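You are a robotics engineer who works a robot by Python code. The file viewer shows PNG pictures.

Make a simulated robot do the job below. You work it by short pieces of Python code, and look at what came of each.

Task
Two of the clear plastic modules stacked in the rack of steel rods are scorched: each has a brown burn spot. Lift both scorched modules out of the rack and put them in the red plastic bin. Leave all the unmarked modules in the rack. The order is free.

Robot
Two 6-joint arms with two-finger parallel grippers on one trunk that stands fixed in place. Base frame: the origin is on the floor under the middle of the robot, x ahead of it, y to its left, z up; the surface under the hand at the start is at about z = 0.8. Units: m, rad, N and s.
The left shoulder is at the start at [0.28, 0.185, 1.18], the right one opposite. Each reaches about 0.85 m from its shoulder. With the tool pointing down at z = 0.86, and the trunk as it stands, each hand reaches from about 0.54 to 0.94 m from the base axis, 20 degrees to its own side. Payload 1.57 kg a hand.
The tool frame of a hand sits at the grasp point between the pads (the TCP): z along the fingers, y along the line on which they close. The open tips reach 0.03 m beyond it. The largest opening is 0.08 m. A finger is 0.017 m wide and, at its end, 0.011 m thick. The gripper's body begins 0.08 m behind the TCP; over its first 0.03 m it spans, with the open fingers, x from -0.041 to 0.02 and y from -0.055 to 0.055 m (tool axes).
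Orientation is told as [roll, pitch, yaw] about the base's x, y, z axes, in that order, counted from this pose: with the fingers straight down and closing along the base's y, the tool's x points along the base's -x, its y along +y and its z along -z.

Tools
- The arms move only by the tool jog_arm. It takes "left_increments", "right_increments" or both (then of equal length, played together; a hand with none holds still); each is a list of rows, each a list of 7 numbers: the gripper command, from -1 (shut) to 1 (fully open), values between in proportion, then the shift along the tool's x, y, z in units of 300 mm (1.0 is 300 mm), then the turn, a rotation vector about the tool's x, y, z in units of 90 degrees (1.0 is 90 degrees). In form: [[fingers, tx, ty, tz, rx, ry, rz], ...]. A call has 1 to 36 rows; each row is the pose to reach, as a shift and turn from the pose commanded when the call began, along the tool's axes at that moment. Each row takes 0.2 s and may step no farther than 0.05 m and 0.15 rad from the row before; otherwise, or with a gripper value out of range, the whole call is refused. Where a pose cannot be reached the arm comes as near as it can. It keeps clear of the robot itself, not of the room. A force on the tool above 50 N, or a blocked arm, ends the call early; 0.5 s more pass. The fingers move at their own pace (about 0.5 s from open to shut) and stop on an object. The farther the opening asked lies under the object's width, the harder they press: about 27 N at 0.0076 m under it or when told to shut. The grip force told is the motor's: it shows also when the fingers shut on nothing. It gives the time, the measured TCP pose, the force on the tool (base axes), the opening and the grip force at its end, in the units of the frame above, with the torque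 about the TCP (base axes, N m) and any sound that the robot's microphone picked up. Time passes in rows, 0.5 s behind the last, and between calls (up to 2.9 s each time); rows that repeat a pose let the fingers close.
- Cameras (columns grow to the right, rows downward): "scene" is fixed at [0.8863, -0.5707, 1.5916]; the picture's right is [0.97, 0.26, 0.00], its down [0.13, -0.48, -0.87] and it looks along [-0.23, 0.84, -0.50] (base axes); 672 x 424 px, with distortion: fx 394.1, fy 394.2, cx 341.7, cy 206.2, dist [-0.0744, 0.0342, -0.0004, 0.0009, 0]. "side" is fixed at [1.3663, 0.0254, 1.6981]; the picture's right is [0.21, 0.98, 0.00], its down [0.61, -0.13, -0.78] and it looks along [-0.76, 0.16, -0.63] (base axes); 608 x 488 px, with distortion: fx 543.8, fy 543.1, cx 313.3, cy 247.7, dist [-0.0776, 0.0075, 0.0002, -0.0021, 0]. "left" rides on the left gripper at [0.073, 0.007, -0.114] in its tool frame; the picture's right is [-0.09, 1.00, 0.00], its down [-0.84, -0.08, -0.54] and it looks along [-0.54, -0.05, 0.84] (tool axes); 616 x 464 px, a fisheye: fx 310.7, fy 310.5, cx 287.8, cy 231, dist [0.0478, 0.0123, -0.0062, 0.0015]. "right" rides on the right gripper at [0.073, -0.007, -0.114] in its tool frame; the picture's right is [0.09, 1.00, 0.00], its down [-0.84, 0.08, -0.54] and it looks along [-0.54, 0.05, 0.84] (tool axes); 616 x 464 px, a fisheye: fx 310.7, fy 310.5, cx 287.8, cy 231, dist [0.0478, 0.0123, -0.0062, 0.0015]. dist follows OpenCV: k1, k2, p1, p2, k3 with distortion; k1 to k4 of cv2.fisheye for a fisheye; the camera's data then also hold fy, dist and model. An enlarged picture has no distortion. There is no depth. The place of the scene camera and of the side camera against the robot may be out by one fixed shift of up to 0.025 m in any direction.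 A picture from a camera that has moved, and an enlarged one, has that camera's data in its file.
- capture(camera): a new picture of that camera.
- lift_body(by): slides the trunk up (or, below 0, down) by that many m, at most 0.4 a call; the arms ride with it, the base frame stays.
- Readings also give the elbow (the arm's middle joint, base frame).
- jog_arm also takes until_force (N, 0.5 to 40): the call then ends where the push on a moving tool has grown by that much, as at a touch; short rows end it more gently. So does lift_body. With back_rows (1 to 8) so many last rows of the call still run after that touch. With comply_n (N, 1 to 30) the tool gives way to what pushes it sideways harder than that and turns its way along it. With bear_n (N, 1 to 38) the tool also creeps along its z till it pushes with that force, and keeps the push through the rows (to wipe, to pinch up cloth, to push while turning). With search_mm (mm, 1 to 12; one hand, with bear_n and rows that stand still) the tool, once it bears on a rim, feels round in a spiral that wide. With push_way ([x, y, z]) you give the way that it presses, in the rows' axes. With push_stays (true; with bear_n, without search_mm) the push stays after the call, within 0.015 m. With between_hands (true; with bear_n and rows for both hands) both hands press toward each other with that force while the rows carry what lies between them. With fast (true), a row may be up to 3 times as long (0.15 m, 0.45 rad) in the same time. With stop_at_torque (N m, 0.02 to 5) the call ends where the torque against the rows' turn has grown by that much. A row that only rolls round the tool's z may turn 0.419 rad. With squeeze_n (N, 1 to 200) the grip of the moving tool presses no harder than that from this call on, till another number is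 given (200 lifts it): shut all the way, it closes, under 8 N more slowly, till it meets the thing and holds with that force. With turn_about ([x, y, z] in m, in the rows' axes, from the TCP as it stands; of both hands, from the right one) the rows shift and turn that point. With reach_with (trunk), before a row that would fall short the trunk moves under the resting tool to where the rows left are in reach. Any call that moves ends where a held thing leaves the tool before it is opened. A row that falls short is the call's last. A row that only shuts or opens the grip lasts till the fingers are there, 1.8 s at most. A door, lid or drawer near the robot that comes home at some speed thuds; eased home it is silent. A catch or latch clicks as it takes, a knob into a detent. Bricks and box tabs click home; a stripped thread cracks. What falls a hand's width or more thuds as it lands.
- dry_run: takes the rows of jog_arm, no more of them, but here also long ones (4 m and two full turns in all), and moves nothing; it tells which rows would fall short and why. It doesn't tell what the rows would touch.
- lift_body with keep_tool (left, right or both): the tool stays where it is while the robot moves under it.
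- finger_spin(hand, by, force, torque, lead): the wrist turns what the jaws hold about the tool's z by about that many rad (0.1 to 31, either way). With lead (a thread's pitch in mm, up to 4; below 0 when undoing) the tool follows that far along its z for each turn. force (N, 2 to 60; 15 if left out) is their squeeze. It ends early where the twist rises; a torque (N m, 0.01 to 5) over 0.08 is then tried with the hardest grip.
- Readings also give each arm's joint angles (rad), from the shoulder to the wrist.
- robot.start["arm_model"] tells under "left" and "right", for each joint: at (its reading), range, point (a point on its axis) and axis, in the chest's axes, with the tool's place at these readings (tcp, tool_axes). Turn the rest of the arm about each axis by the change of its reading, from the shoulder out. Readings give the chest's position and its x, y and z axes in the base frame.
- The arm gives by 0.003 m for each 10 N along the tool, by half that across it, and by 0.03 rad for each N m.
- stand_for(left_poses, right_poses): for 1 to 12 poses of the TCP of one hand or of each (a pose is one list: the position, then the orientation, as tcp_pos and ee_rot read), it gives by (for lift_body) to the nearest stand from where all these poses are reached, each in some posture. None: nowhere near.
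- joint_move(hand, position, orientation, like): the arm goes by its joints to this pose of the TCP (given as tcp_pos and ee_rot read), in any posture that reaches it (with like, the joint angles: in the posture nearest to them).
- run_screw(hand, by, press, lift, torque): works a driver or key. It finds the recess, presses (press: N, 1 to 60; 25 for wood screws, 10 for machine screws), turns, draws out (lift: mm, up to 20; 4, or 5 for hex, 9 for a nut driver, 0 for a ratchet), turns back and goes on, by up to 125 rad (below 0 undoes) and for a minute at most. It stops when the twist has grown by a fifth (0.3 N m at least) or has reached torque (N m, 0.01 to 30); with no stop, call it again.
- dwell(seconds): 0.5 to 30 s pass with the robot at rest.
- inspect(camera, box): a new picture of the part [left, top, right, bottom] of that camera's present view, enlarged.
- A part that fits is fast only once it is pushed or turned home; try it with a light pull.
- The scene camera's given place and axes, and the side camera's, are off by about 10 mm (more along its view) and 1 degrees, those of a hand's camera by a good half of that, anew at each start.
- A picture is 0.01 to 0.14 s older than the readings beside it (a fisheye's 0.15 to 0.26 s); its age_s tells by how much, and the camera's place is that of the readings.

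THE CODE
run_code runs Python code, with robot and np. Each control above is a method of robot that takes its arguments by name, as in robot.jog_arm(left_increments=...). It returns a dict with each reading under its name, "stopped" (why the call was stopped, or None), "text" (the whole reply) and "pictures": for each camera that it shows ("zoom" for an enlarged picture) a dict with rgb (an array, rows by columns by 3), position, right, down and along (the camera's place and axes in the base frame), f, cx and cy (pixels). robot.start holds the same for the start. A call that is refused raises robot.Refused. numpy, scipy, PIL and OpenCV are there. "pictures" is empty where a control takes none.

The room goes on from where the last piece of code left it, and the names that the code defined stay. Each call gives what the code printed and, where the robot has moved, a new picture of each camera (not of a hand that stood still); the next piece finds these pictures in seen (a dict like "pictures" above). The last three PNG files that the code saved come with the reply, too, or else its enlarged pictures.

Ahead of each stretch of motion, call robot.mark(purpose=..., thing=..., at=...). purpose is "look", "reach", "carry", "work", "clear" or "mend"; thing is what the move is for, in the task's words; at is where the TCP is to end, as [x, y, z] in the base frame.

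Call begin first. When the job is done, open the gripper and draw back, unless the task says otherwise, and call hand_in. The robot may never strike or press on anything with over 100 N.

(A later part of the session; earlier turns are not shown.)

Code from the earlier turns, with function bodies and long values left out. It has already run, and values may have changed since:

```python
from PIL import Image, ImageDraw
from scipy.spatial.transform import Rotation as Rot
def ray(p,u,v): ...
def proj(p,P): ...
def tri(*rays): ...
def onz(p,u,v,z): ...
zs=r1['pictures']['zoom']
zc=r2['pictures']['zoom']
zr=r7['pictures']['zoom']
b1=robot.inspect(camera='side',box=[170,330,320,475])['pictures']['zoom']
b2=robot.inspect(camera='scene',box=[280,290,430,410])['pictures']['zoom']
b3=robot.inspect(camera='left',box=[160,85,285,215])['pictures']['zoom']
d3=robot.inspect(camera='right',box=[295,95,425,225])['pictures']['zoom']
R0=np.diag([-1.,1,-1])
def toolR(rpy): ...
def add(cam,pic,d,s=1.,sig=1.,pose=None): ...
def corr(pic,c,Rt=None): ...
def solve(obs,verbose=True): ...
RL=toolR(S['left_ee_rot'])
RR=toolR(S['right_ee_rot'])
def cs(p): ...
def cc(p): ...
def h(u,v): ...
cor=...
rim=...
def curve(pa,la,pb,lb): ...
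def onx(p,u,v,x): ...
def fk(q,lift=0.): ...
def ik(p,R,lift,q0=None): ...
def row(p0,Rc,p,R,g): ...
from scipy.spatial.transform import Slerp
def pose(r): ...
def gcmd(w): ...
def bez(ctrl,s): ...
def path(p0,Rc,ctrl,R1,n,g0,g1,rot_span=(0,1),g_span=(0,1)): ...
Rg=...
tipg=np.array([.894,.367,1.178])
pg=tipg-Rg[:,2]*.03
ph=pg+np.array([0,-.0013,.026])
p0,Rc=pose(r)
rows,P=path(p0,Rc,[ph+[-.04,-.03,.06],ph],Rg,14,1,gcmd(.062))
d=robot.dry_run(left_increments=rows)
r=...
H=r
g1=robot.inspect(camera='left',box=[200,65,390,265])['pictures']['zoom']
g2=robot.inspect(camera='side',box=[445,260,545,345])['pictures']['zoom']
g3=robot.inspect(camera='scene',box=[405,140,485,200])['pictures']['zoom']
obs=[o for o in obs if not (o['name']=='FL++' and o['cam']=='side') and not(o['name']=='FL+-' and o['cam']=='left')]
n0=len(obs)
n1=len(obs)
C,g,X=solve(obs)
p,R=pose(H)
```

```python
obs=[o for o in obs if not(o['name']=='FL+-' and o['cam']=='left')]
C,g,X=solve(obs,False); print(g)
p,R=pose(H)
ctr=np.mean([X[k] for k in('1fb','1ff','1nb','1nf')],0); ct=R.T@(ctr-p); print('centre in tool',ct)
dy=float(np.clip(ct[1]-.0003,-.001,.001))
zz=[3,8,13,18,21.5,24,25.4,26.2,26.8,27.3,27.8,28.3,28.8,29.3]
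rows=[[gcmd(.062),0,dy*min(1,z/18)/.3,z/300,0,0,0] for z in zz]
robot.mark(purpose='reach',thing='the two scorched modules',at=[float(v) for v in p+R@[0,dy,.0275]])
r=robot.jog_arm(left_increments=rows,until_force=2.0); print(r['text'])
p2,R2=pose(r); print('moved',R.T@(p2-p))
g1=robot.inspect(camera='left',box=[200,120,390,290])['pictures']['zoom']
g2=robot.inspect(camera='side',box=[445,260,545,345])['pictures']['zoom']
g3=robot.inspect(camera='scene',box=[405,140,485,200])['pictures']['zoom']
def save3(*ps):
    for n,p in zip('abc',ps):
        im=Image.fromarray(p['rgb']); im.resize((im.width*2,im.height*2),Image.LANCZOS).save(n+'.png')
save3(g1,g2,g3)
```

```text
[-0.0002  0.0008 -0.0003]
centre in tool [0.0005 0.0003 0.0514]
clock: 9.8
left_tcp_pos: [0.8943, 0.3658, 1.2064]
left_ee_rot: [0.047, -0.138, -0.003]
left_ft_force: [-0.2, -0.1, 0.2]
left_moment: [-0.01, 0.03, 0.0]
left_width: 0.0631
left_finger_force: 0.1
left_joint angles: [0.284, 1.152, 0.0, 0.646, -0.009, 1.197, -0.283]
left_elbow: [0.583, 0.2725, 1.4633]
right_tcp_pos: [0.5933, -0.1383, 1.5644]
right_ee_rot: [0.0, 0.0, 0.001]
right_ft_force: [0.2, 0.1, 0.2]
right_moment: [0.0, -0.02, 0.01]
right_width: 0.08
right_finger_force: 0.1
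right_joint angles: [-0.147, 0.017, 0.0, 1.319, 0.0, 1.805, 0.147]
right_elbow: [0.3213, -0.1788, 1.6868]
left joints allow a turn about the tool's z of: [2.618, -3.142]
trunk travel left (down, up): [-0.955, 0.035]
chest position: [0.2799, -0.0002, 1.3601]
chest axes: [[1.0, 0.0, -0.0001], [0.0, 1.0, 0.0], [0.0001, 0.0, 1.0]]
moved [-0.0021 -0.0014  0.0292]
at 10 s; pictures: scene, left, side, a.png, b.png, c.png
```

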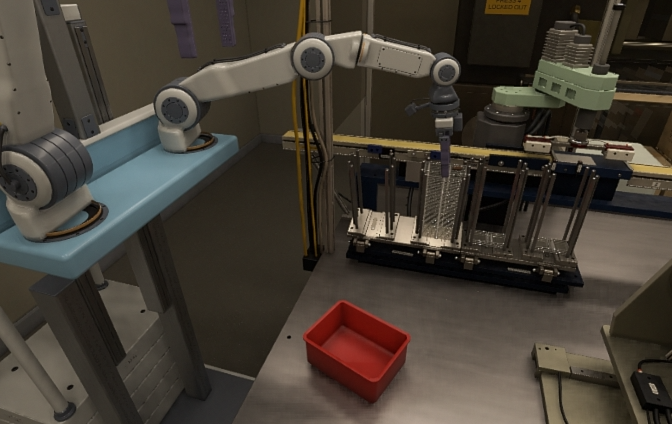

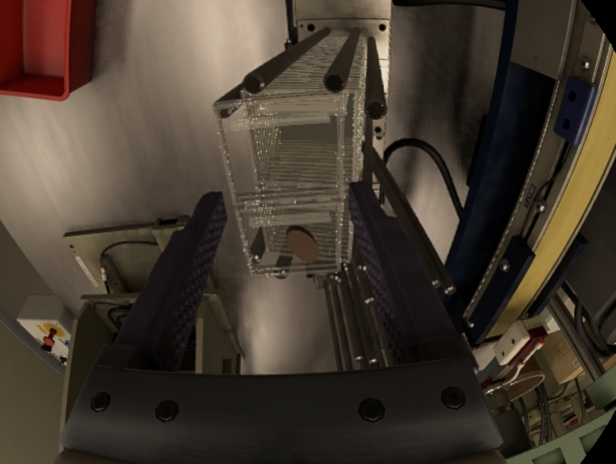

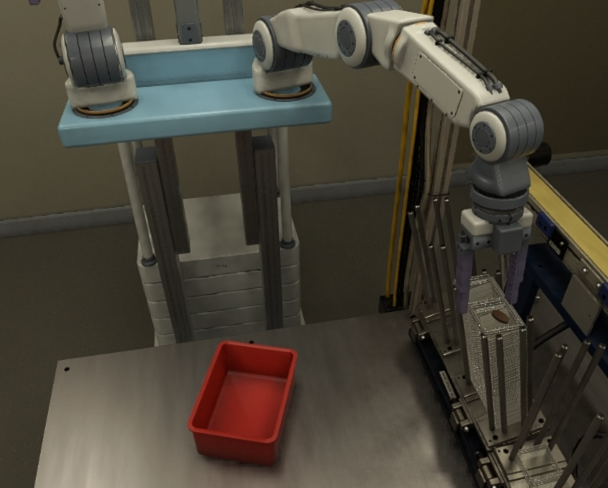

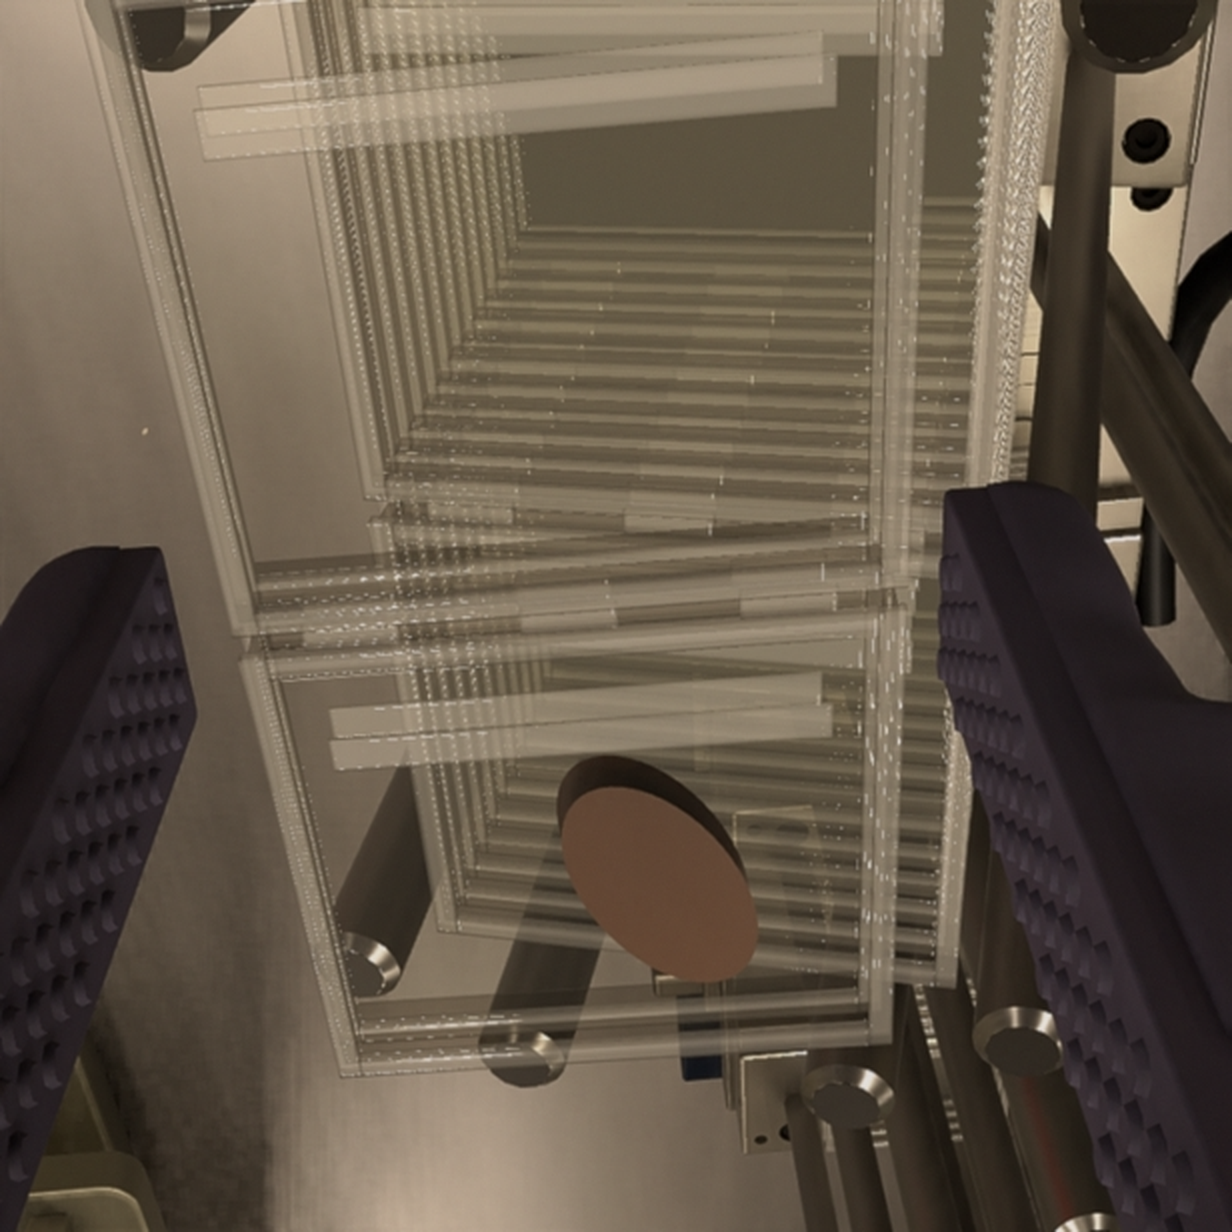

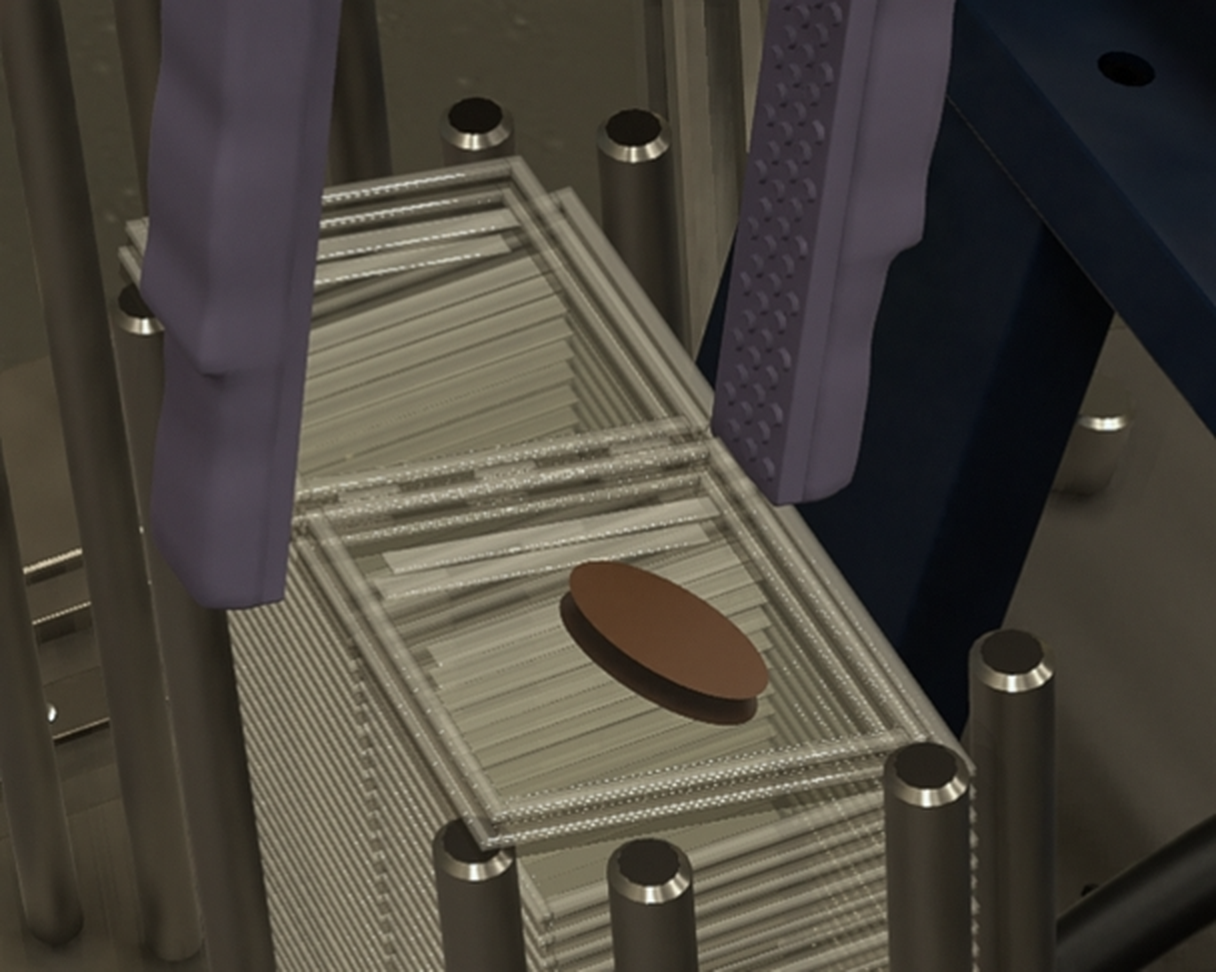

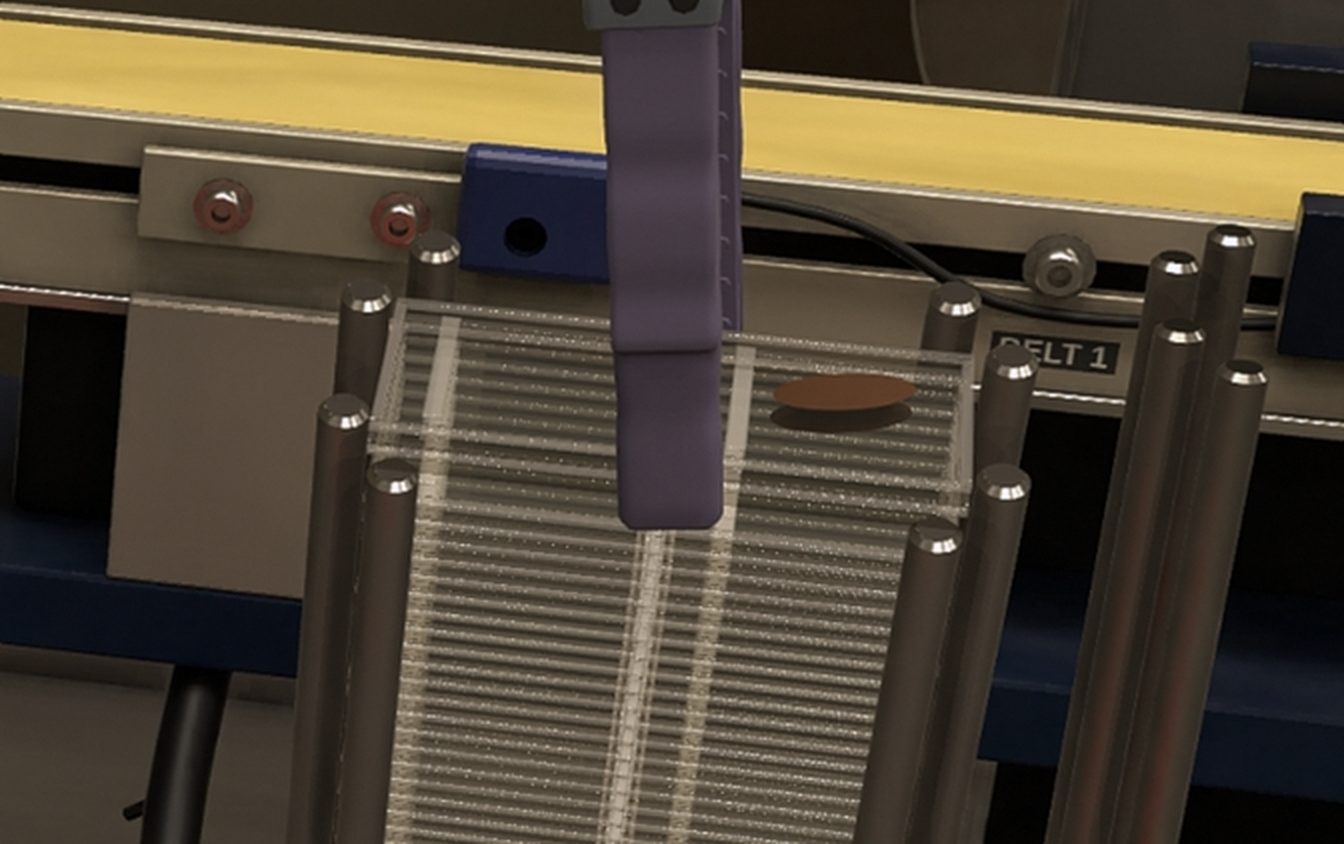

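```python
G0=r
robot.mark(purpose='reach',thing='the two scorched modules',at=[float(v) for v in r['left_tcp_pos']])
r=robot.jog_arm(left_increments=[[-1,0,0,0,0,0,0]]*2,squeeze_n=7); print(r['text'])
g1=robot.inspect(camera='left',box=[200,120,390,290])['pictures']['zoom']
g2=robot.inspect(camera='side',box=[445,260,545,345])['pictures']['zoom']
g3=robot.inspect(camera='scene',box=[405,140,485,200])['pictures']['zoom']
save3(g1,g2,g3)
```

```text
clock: 10.9
left_tcp_pos: [0.8917, 0.3666, 1.2065]
left_ee_rot: [0.051, -0.136, -0.005]
left_ft_force: [0.5, 0.5, 1.0]
left_mean force: [-0.01, 0.23, 0.79]
left_moment: [0.01, -0.02, 0.0]
left_width: 0.0548
left_finger_force: 7.9
left_joint angles: [0.283, 1.147, 0.0, 0.658, -0.01, 1.19, -0.281]
left_elbow: [0.5815, 0.2734, 1.4626]
right_tcp_pos: [0.5934, -0.1383, 1.5644]
right_ee_rot: [0.0, 0.0, 0.001]
right_ft_force: [-0.1, 0.6, -0.1]
right_mean force: [0.0, 0.15, 0.28]
right_moment: [-0.02, 0.0, 0.01]
right_width: 0.08
right_finger_force: 0.0
right_joint angles: [-0.147, 0.017, 0.0, 1.319, 0.0, 1.805, 0.147]
right_elbow: [0.3213, -0.1788, 1.6868]
left joints allow a turn about the tool's z of: [2.618, -3.142]
trunk travel left (down, up): [-0.955, 0.035]
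chest position: [0.2799, -0.0001, 1.3601]
chest axes: [[1.0, 0.0, -0.0001], [0.0, 1.0, 0.0], [0.0001, 0.0, 1.0]]
at 11 s; pictures: scene, left, side, a.png, b.png, c.png
```

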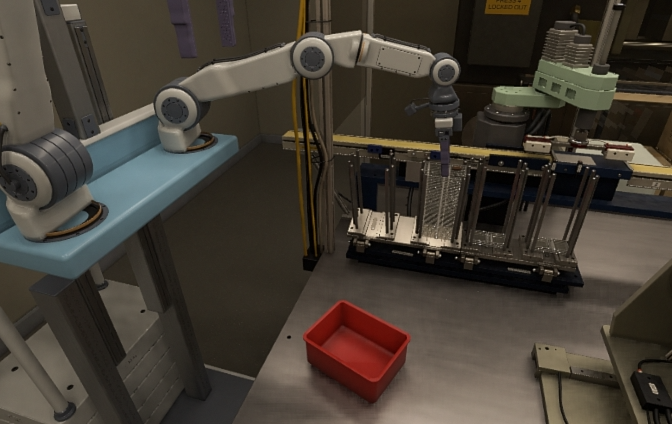

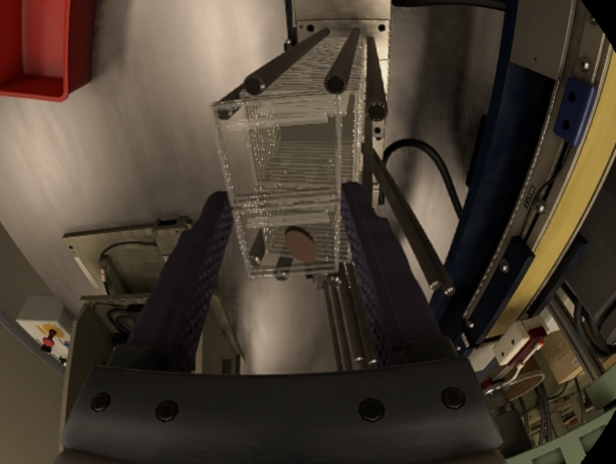

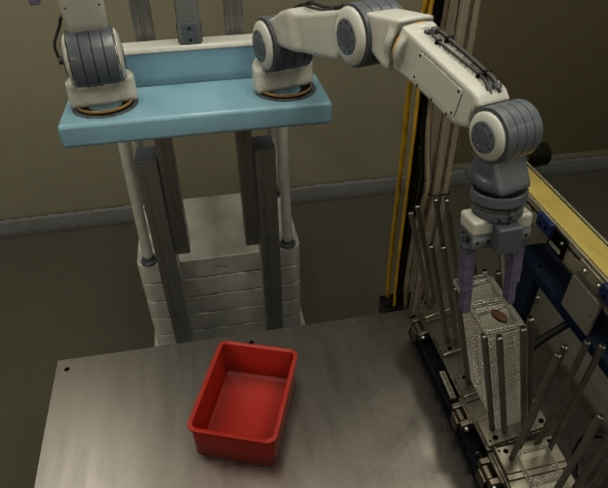

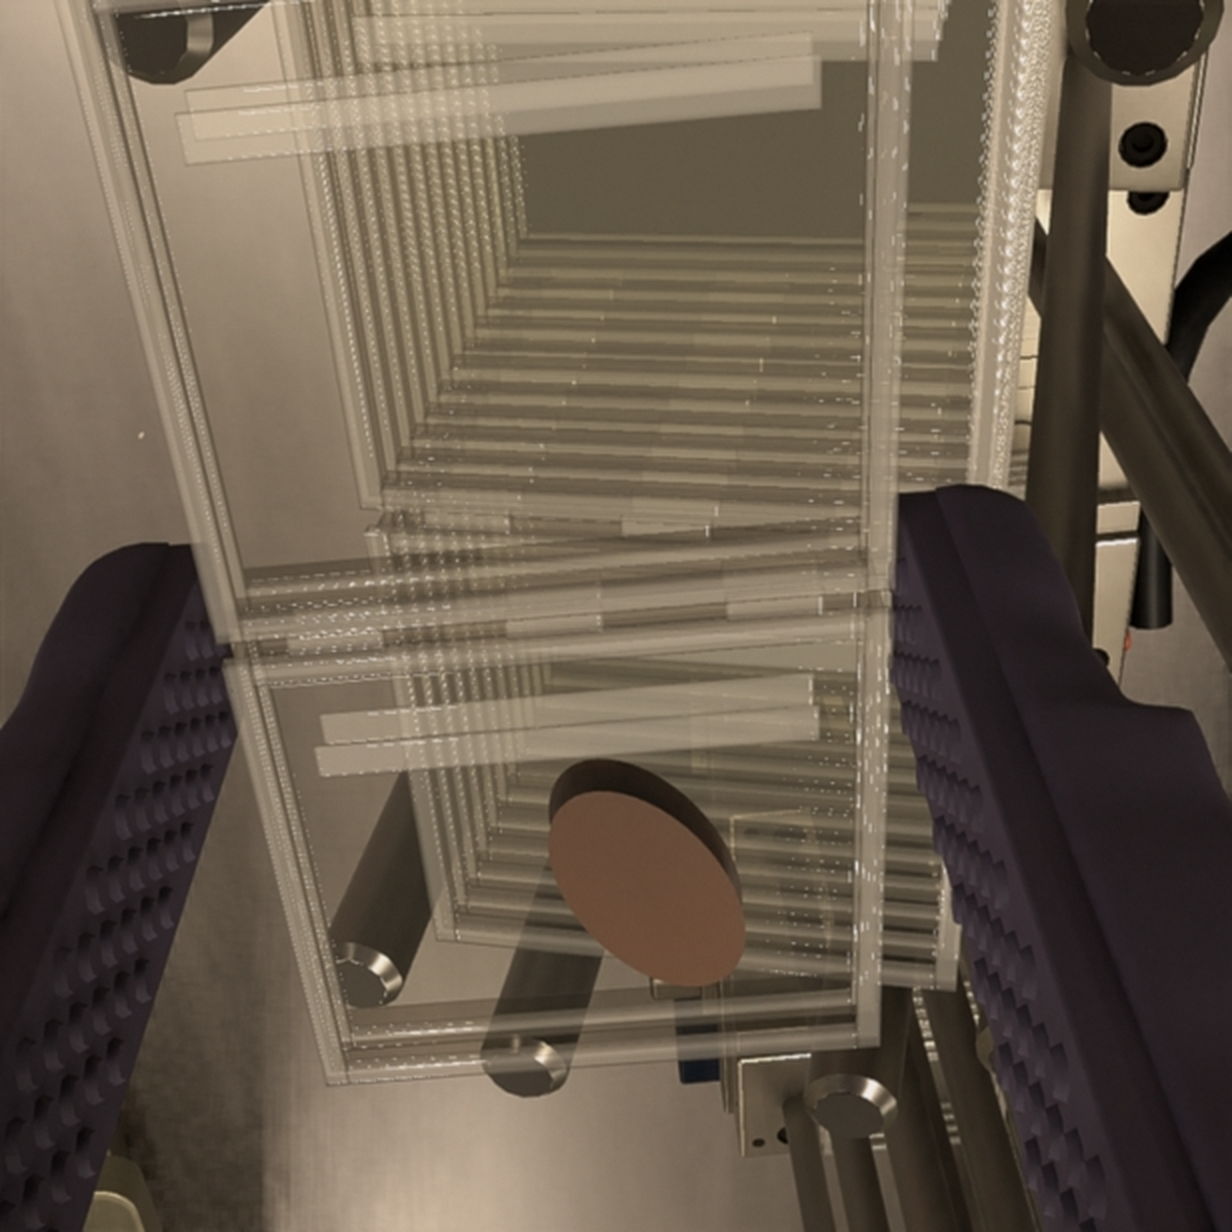

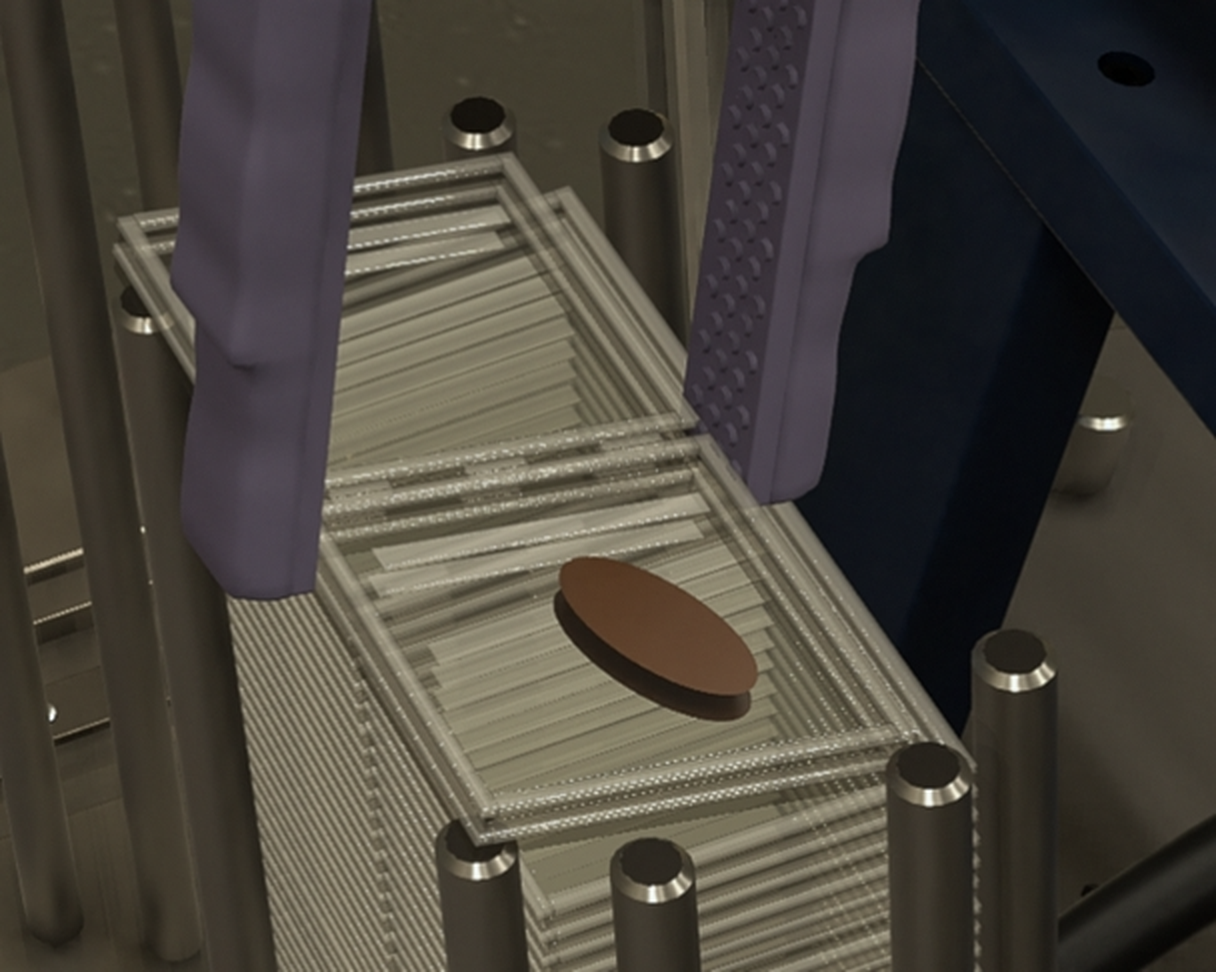

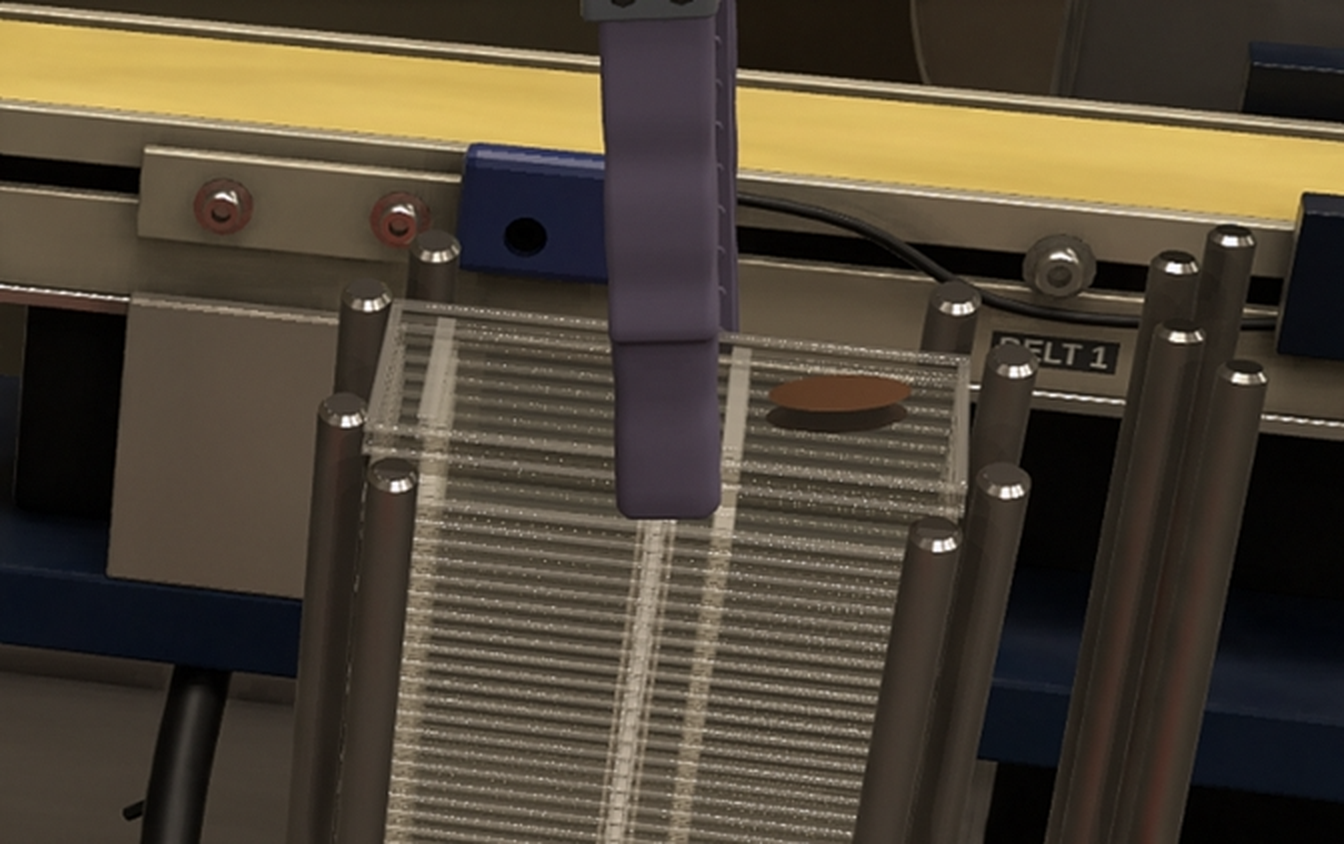

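```python
G1=r
p,R=pose(r); tgt=p+np.array([0,-.004,.022])
robot.mark(purpose='carry',thing='the two scorched modules',at=[float(v) for v in tgt])
rows,P=path(p,R,[tgt],R,6,-1,-1)
r=robot.jog_arm(left_increments=rows); print(r['text'])
g1=robot.inspect(camera='left',box=[200,120,390,290])['pictures']['zoom']
g2=robot.inspect(camera='side',box=[445,250,545,335])['pictures']['zoom']
g3=robot.inspect(camera='scene',box=[405,140,485,200])['pictures']['zoom']
save3(g1,g2,g3)
```

```text
clock: 13.0
left_tcp_pos: [0.8937, 0.3618, 1.2286]
left_ee_rot: [0.051, -0.136, -0.004]
left_ft_force: [0.3, -0.3, 0.5]
left_moment: [0.02, -0.03, 0.02]
left_width: 0.0548
left_finger_force: 8.0
left_joint angles: [0.274, 1.133, 0.0, 0.616, -0.012, 1.248, -0.272]
left_elbow: [0.5799, 0.2688, 1.466]
right_tcp_pos: [0.5934, -0.1382, 1.5644]
right_ee_rot: [0.0, 0.0, 0.001]
right_ft_force: [0.2, -0.2, 0.0]
right_moment: [-0.01, -0.04, 0.01]
right_width: 0.08
right_finger_force: 0.0
right_joint angles: [-0.147, 0.017, 0.0, 1.319, 0.0, 1.805, 0.147]
right_elbow: [0.3213, -0.1788, 1.6868]
left joints allow a turn about the tool's z of: [2.618, -3.142]
trunk travel left (down, up): [-0.955, 0.035]
chest position: [0.2799, -0.0001, 1.3601]
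chest axes: [[1.0, 0.0, -0.0001], [0.0, 1.0, 0.0], [0.0001, 0.0, 1.0]]
at 13 s; pictures: scene, left, side, a.png, b.png, c.png
```

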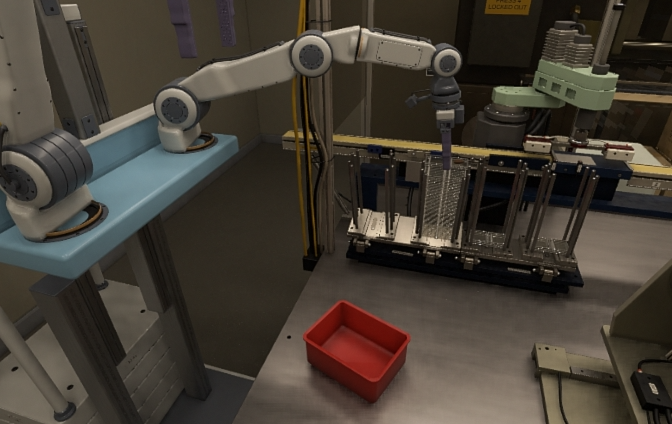

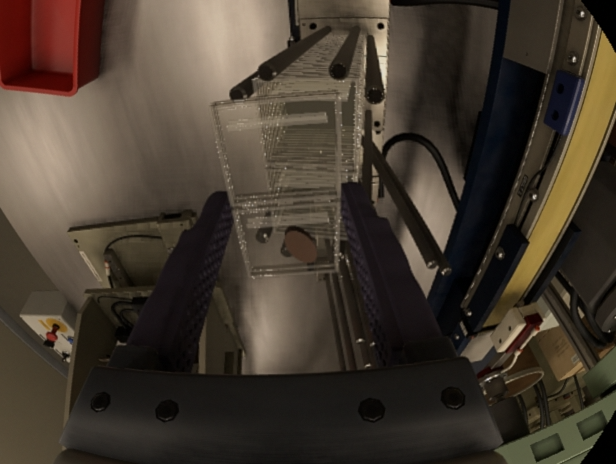

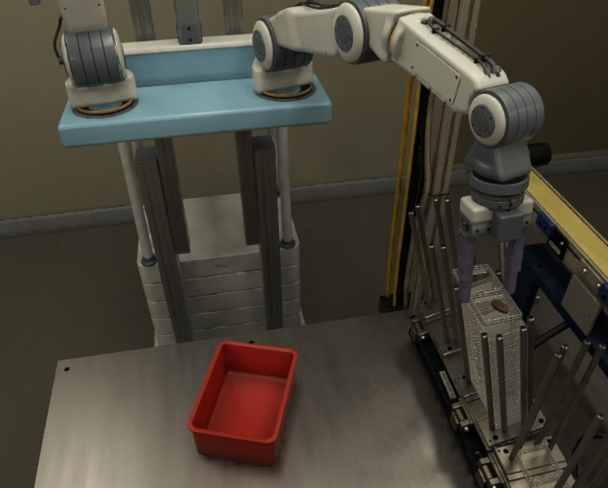

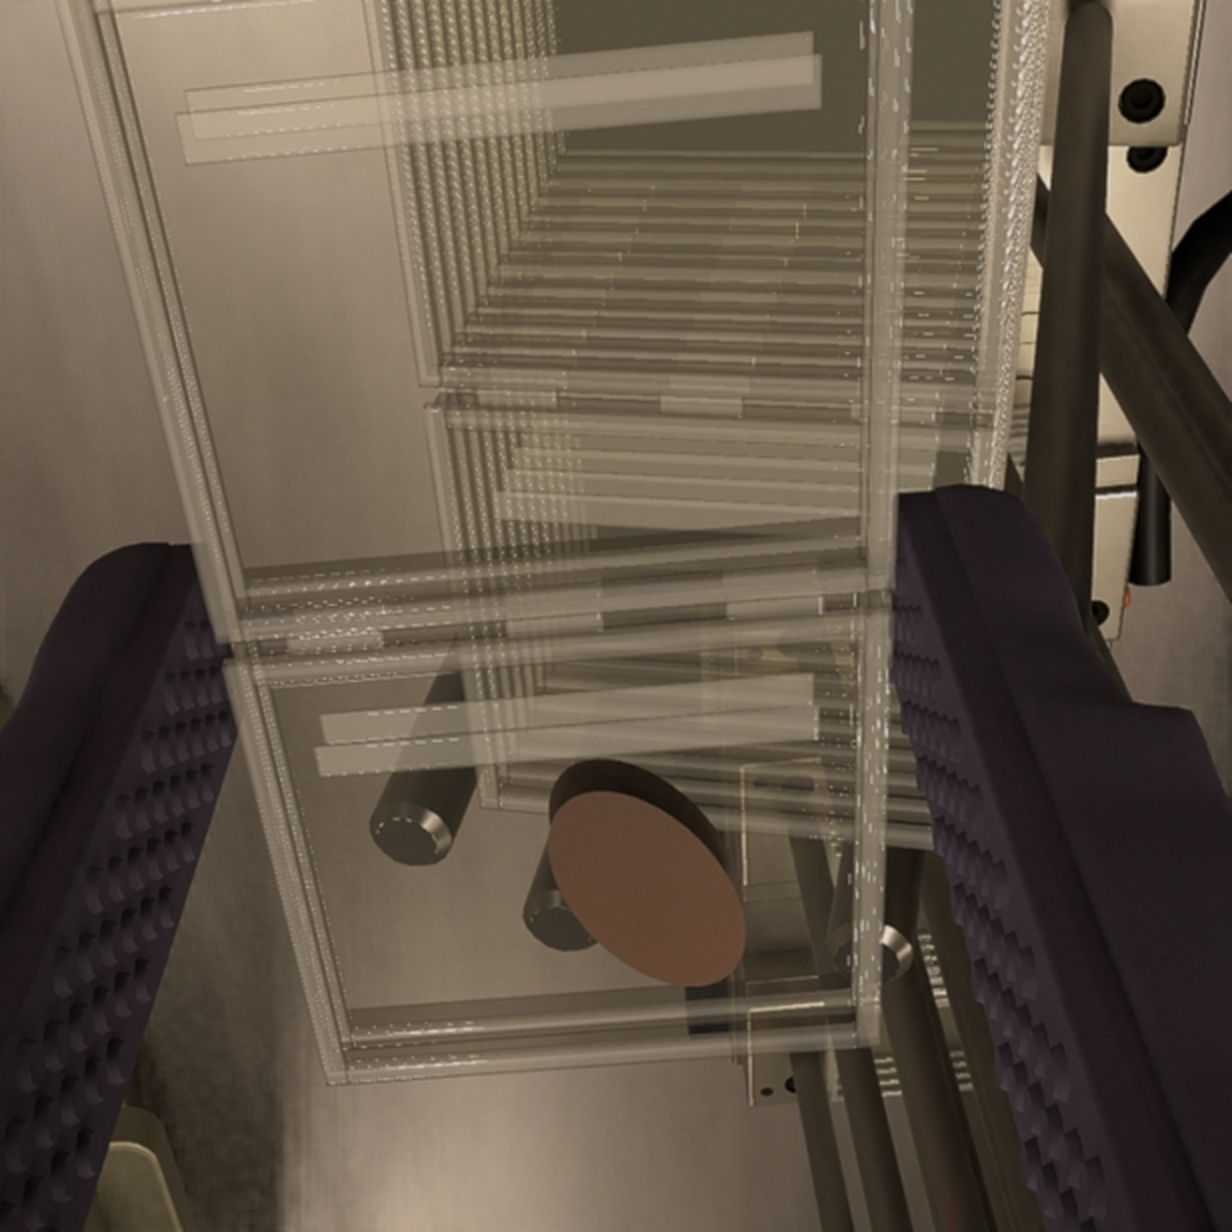

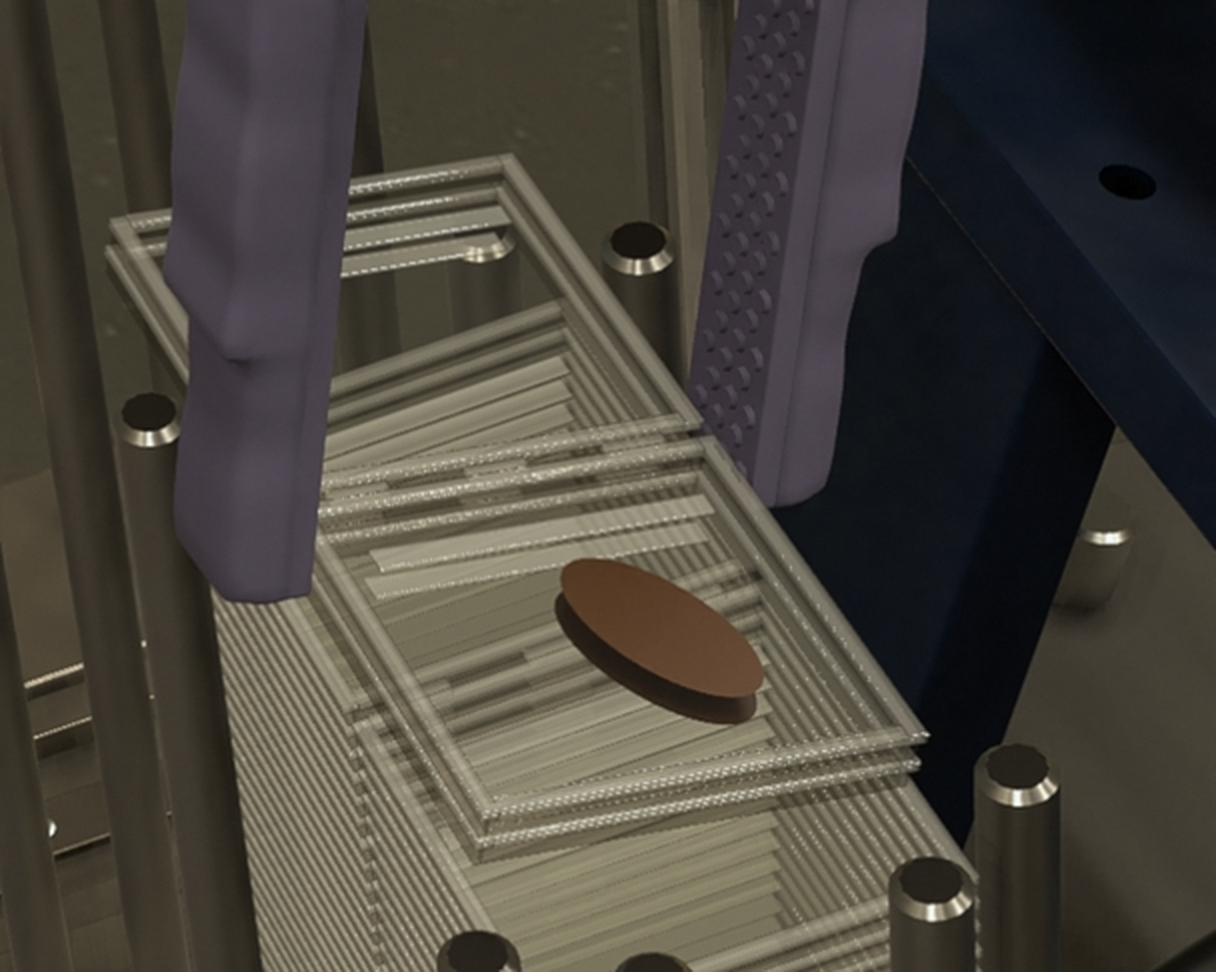

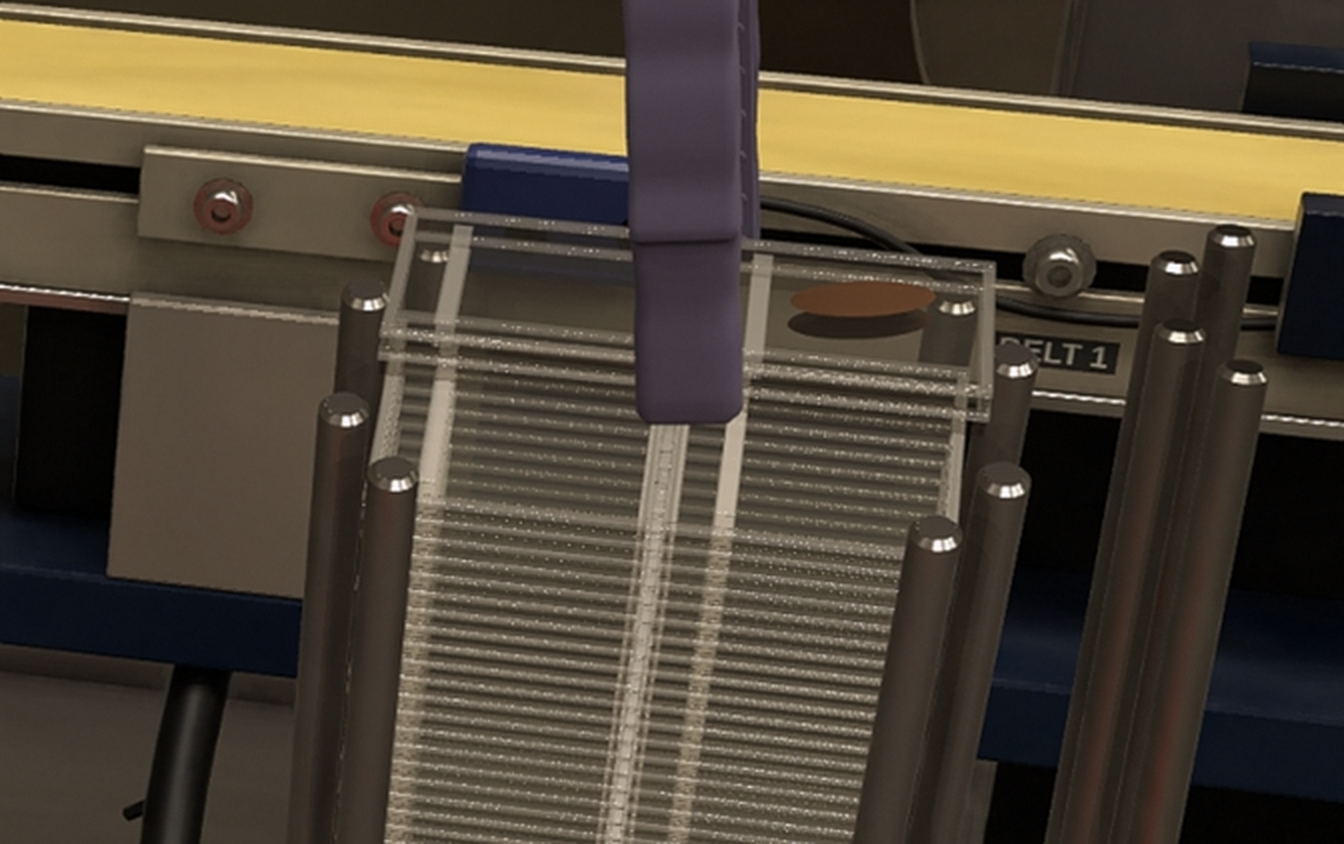

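```python
B1,B2,B3,B4=cs(b1),cc(b2),corr(b3,C['left'],RL),corr(d3,C['right'],RR)
rimP={k:tri(*[ray(q,*uv) for q,uv in zip((B1,B2,B3,B4),v) if uv])[0] for k,v in rim.items()}
bc=np.mean(list(rimP.values()),0); print('bin',bc)
Rb=Rot.from_euler('z',-20.5,degrees=True).as_matrix()@Rot.from_euler('x',.2,degrees=True).as_matrix()@Rot.from_euler('y',-7.8,degrees=True).as_matrix()@R0
pb=np.array([bc[0]+.005,bc[1]-.002,.826])-Rb[:,2]*.03
p,R=pose(r)
rows,P=path(p,R,[np.array([.87,.20,1.25]),np.array([pb[0],pb[1],1.22]),np.array([pb[0],pb[1],1.02]),pb],Rb,24,-1,-1,rot_span=(.1,.75))
print(P, np.linalg.norm(np.diff(P,axis=0),axis=1).max())
d=robot.dry_run(left_increments=rows); print(d['text'])
if d['text'].startswith('every row'):
    robot.mark(purpose='carry',thing='the two scorched modules',at=[float(v) for v in pb])
    r=robot.jog_arm(left_increments=rows); print(r['text'])
    g1=robot.inspect(camera='left',box=[150,60,430,340])['pictures']['zoom']
    g2=robot.inspect(camera='side',box=[170,310,320,470])['pictures']['zoom']
    g3=robot.inspect(camera='scene',box=[280,270,430,410])['pictures']['zoom']
```

```text
bin [0.7492 0.0235 0.8898]
[[0.8932 0.3587 1.229 ]
 [0.8917 0.3496 1.2301]
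 [0.8889 0.3352 1.2316]
 [0.8845 0.3162 1.2329]
 [0.8782 0.293  1.2337]
 [0.8697 0.2664 1.2331]
 [0.8592 0.2372 1.2305]
 [0.8468 0.2062 1.2249]
 [0.8327 0.1744 1.2153]
 [0.8178 0.143  1.2008]
 [0.8028 0.1135 1.1805]
 [0.7888 0.0876 1.1544]
 [0.7769 0.0664 1.1234]
 [0.7676 0.0505 1.0893]
 [0.7608 0.0393 1.0539]
 [0.7562 0.032  1.0189]
 [0.7534 0.0275 0.9854]
 [0.7517 0.0249 0.9544]
 [0.7509 0.0236 0.9265]
 [0.7505 0.0231 0.9025]
 [0.7504 0.0229 0.8829]
 [0.7504 0.0228 0.8682]
 [0.7504 0.0228 0.8589]
 [0.7504 0.0228 0.8557]] 0.039338540701568114
every row is in reach
clock: 18.3
left_tcp_pos: [0.7531, 0.0241, 0.8524]
left_ee_rot: [0.008, -0.139, -0.353]
left_ft_force: [-0.6, -0.5, 0.3]
left_moment: [-0.04, -0.03, 0.03]
left_width: 0.0548
left_finger_force: 7.5
left_joint angles: [-0.33, 1.539, 0.0, 1.232, -0.028, 0.23, 0.003]
left_elbow: [0.593, 0.0779, 1.3336]
right_tcp_pos: [0.5933, -0.1383, 1.5644]
right_ee_rot: [0.0, 0.0, 0.001]
right_ft_force: [-0.4, 0.2, 0.3]
right_moment: [0.0, 0.01, -0.01]
right_width: 0.08
right_finger_force: 0.0
right_joint angles: [-0.147, 0.017, 0.0, 1.319, 0.0, 1.805, 0.147]
right_elbow: [0.3213, -0.1788, 1.6868]
left joints allow a turn about the tool's z of: [2.967, -2.967]
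trunk travel left (down, up): [-0.955, 0.035]
chest position: [0.2799, -0.0002, 1.3601]
chest axes: [[1.0, 0.0, -0.0001], [0.0, 1.0, 0.0], [0.0001, 0.0, 1.0]]
at 18 s; pictures: scene, left, side, 078_zoom.png, 079_zoom.png, 080_zoom.png
```

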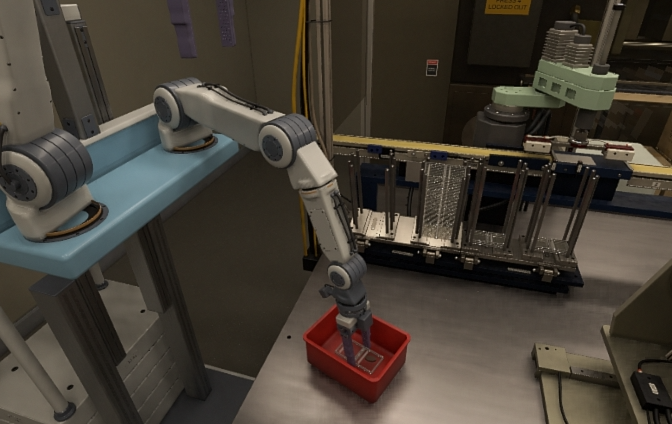

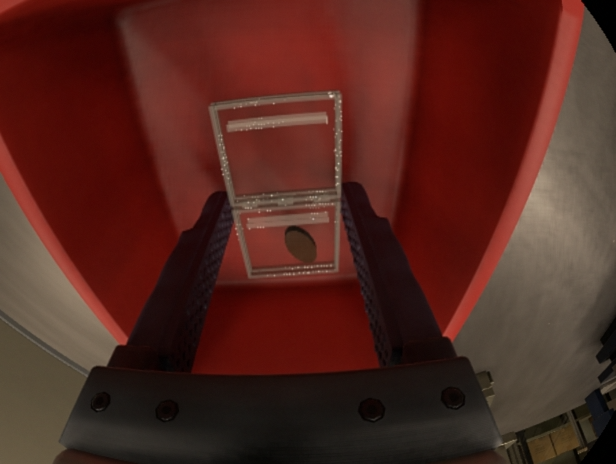

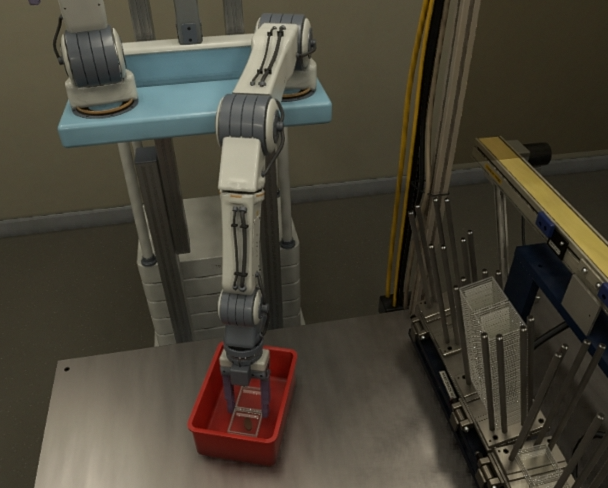

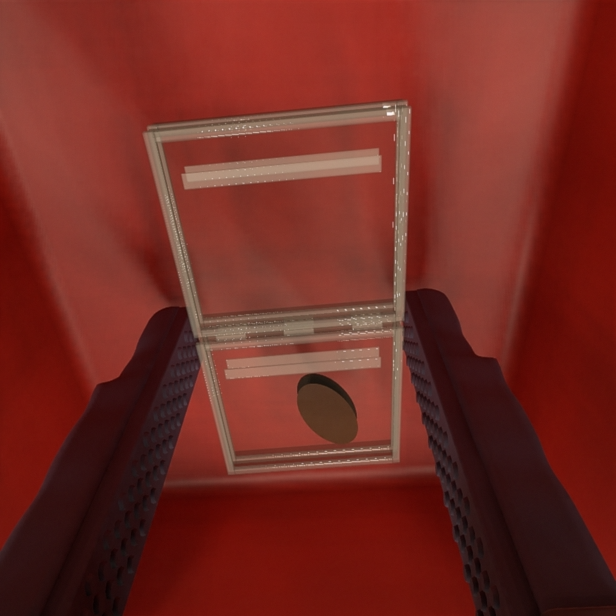

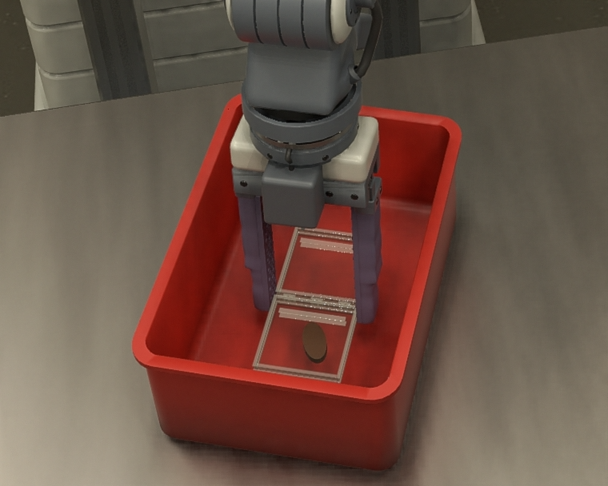

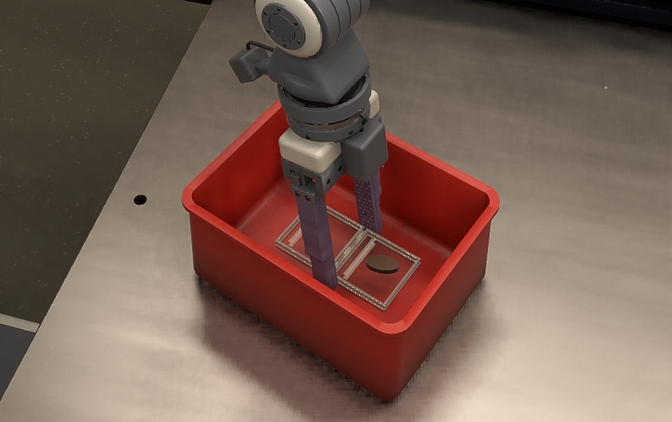

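```python
p,R=pose(r)
zz=[3,6.5,9.5,11.5,13,14,15,16,17,18,19,20]
rows=[row(p,R,p-[0,0,z/1000],R,-1) for z in zz]
robot.mark(purpose='carry',thing='the two scorched modules',at=[float(v) for v in p-[0,0,.016]])
r=robot.jog_arm(left_increments=rows,until_force=1.5); print(r['stopped']); print(r['text'])
g1=robot.inspect(camera='left',box=[150,60,430,340])['pictures']['zoom']
g3=robot.inspect(camera='scene',box=[310,320,410,390])['pictures']['zoom']
```

```text
stopped in row 12 (left hand): the force on the tool changed by as much as was asked; the commanded pose now lies on the row's line, as far along as the tool got
clock: 21.2
left_tcp_pos: [0.7533, 0.0234, 0.8373]
left_ee_rot: [0.009, -0.139, -0.353]
left_ft_force: [0.3, 0.4, -0.3]
left_moment: [0.0, 0.01, 0.0]
left_width: 0.0548
left_finger_force: 7.5
left_joint angles: [-0.333, 1.595, 0.0, 1.164, -0.031, 0.243, 0.009]
left_elbow: [0.5896, 0.0788, 1.3142]
right_tcp_pos: [0.5933, -0.1383, 1.5644]
right_ee_rot: [0.0, 0.0, 0.001]
right_ft_force: [0.1, 0.5, 1.0]
right_moment: [-0.01, 0.0, 0.0]
right_width: 0.08
right_finger_force: 0.1
right_joint angles: [-0.147, 0.017, 0.0, 1.319, 0.0, 1.805, 0.147]
right_elbow: [0.3213, -0.1788, 1.6868]
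left joints allow a turn about the tool's z of: [2.967, -2.967]
trunk travel left (down, up): [-0.955, 0.035]
chest position: [0.2799, -0.0002, 1.36]
chest axes: [[1.0, 0.0, -0.0001], [0.0, 1.0, 0.0], [0.0001, 0.0, 1.0]]
stopped in row 12 (left hand): the force on the tool changed by as much as was asked; the commanded pose now lies on the row's line, as far along as the tool got
at 21 s; pictures: scene, left, side, 083_zoom.png, 084_zoom.png
```

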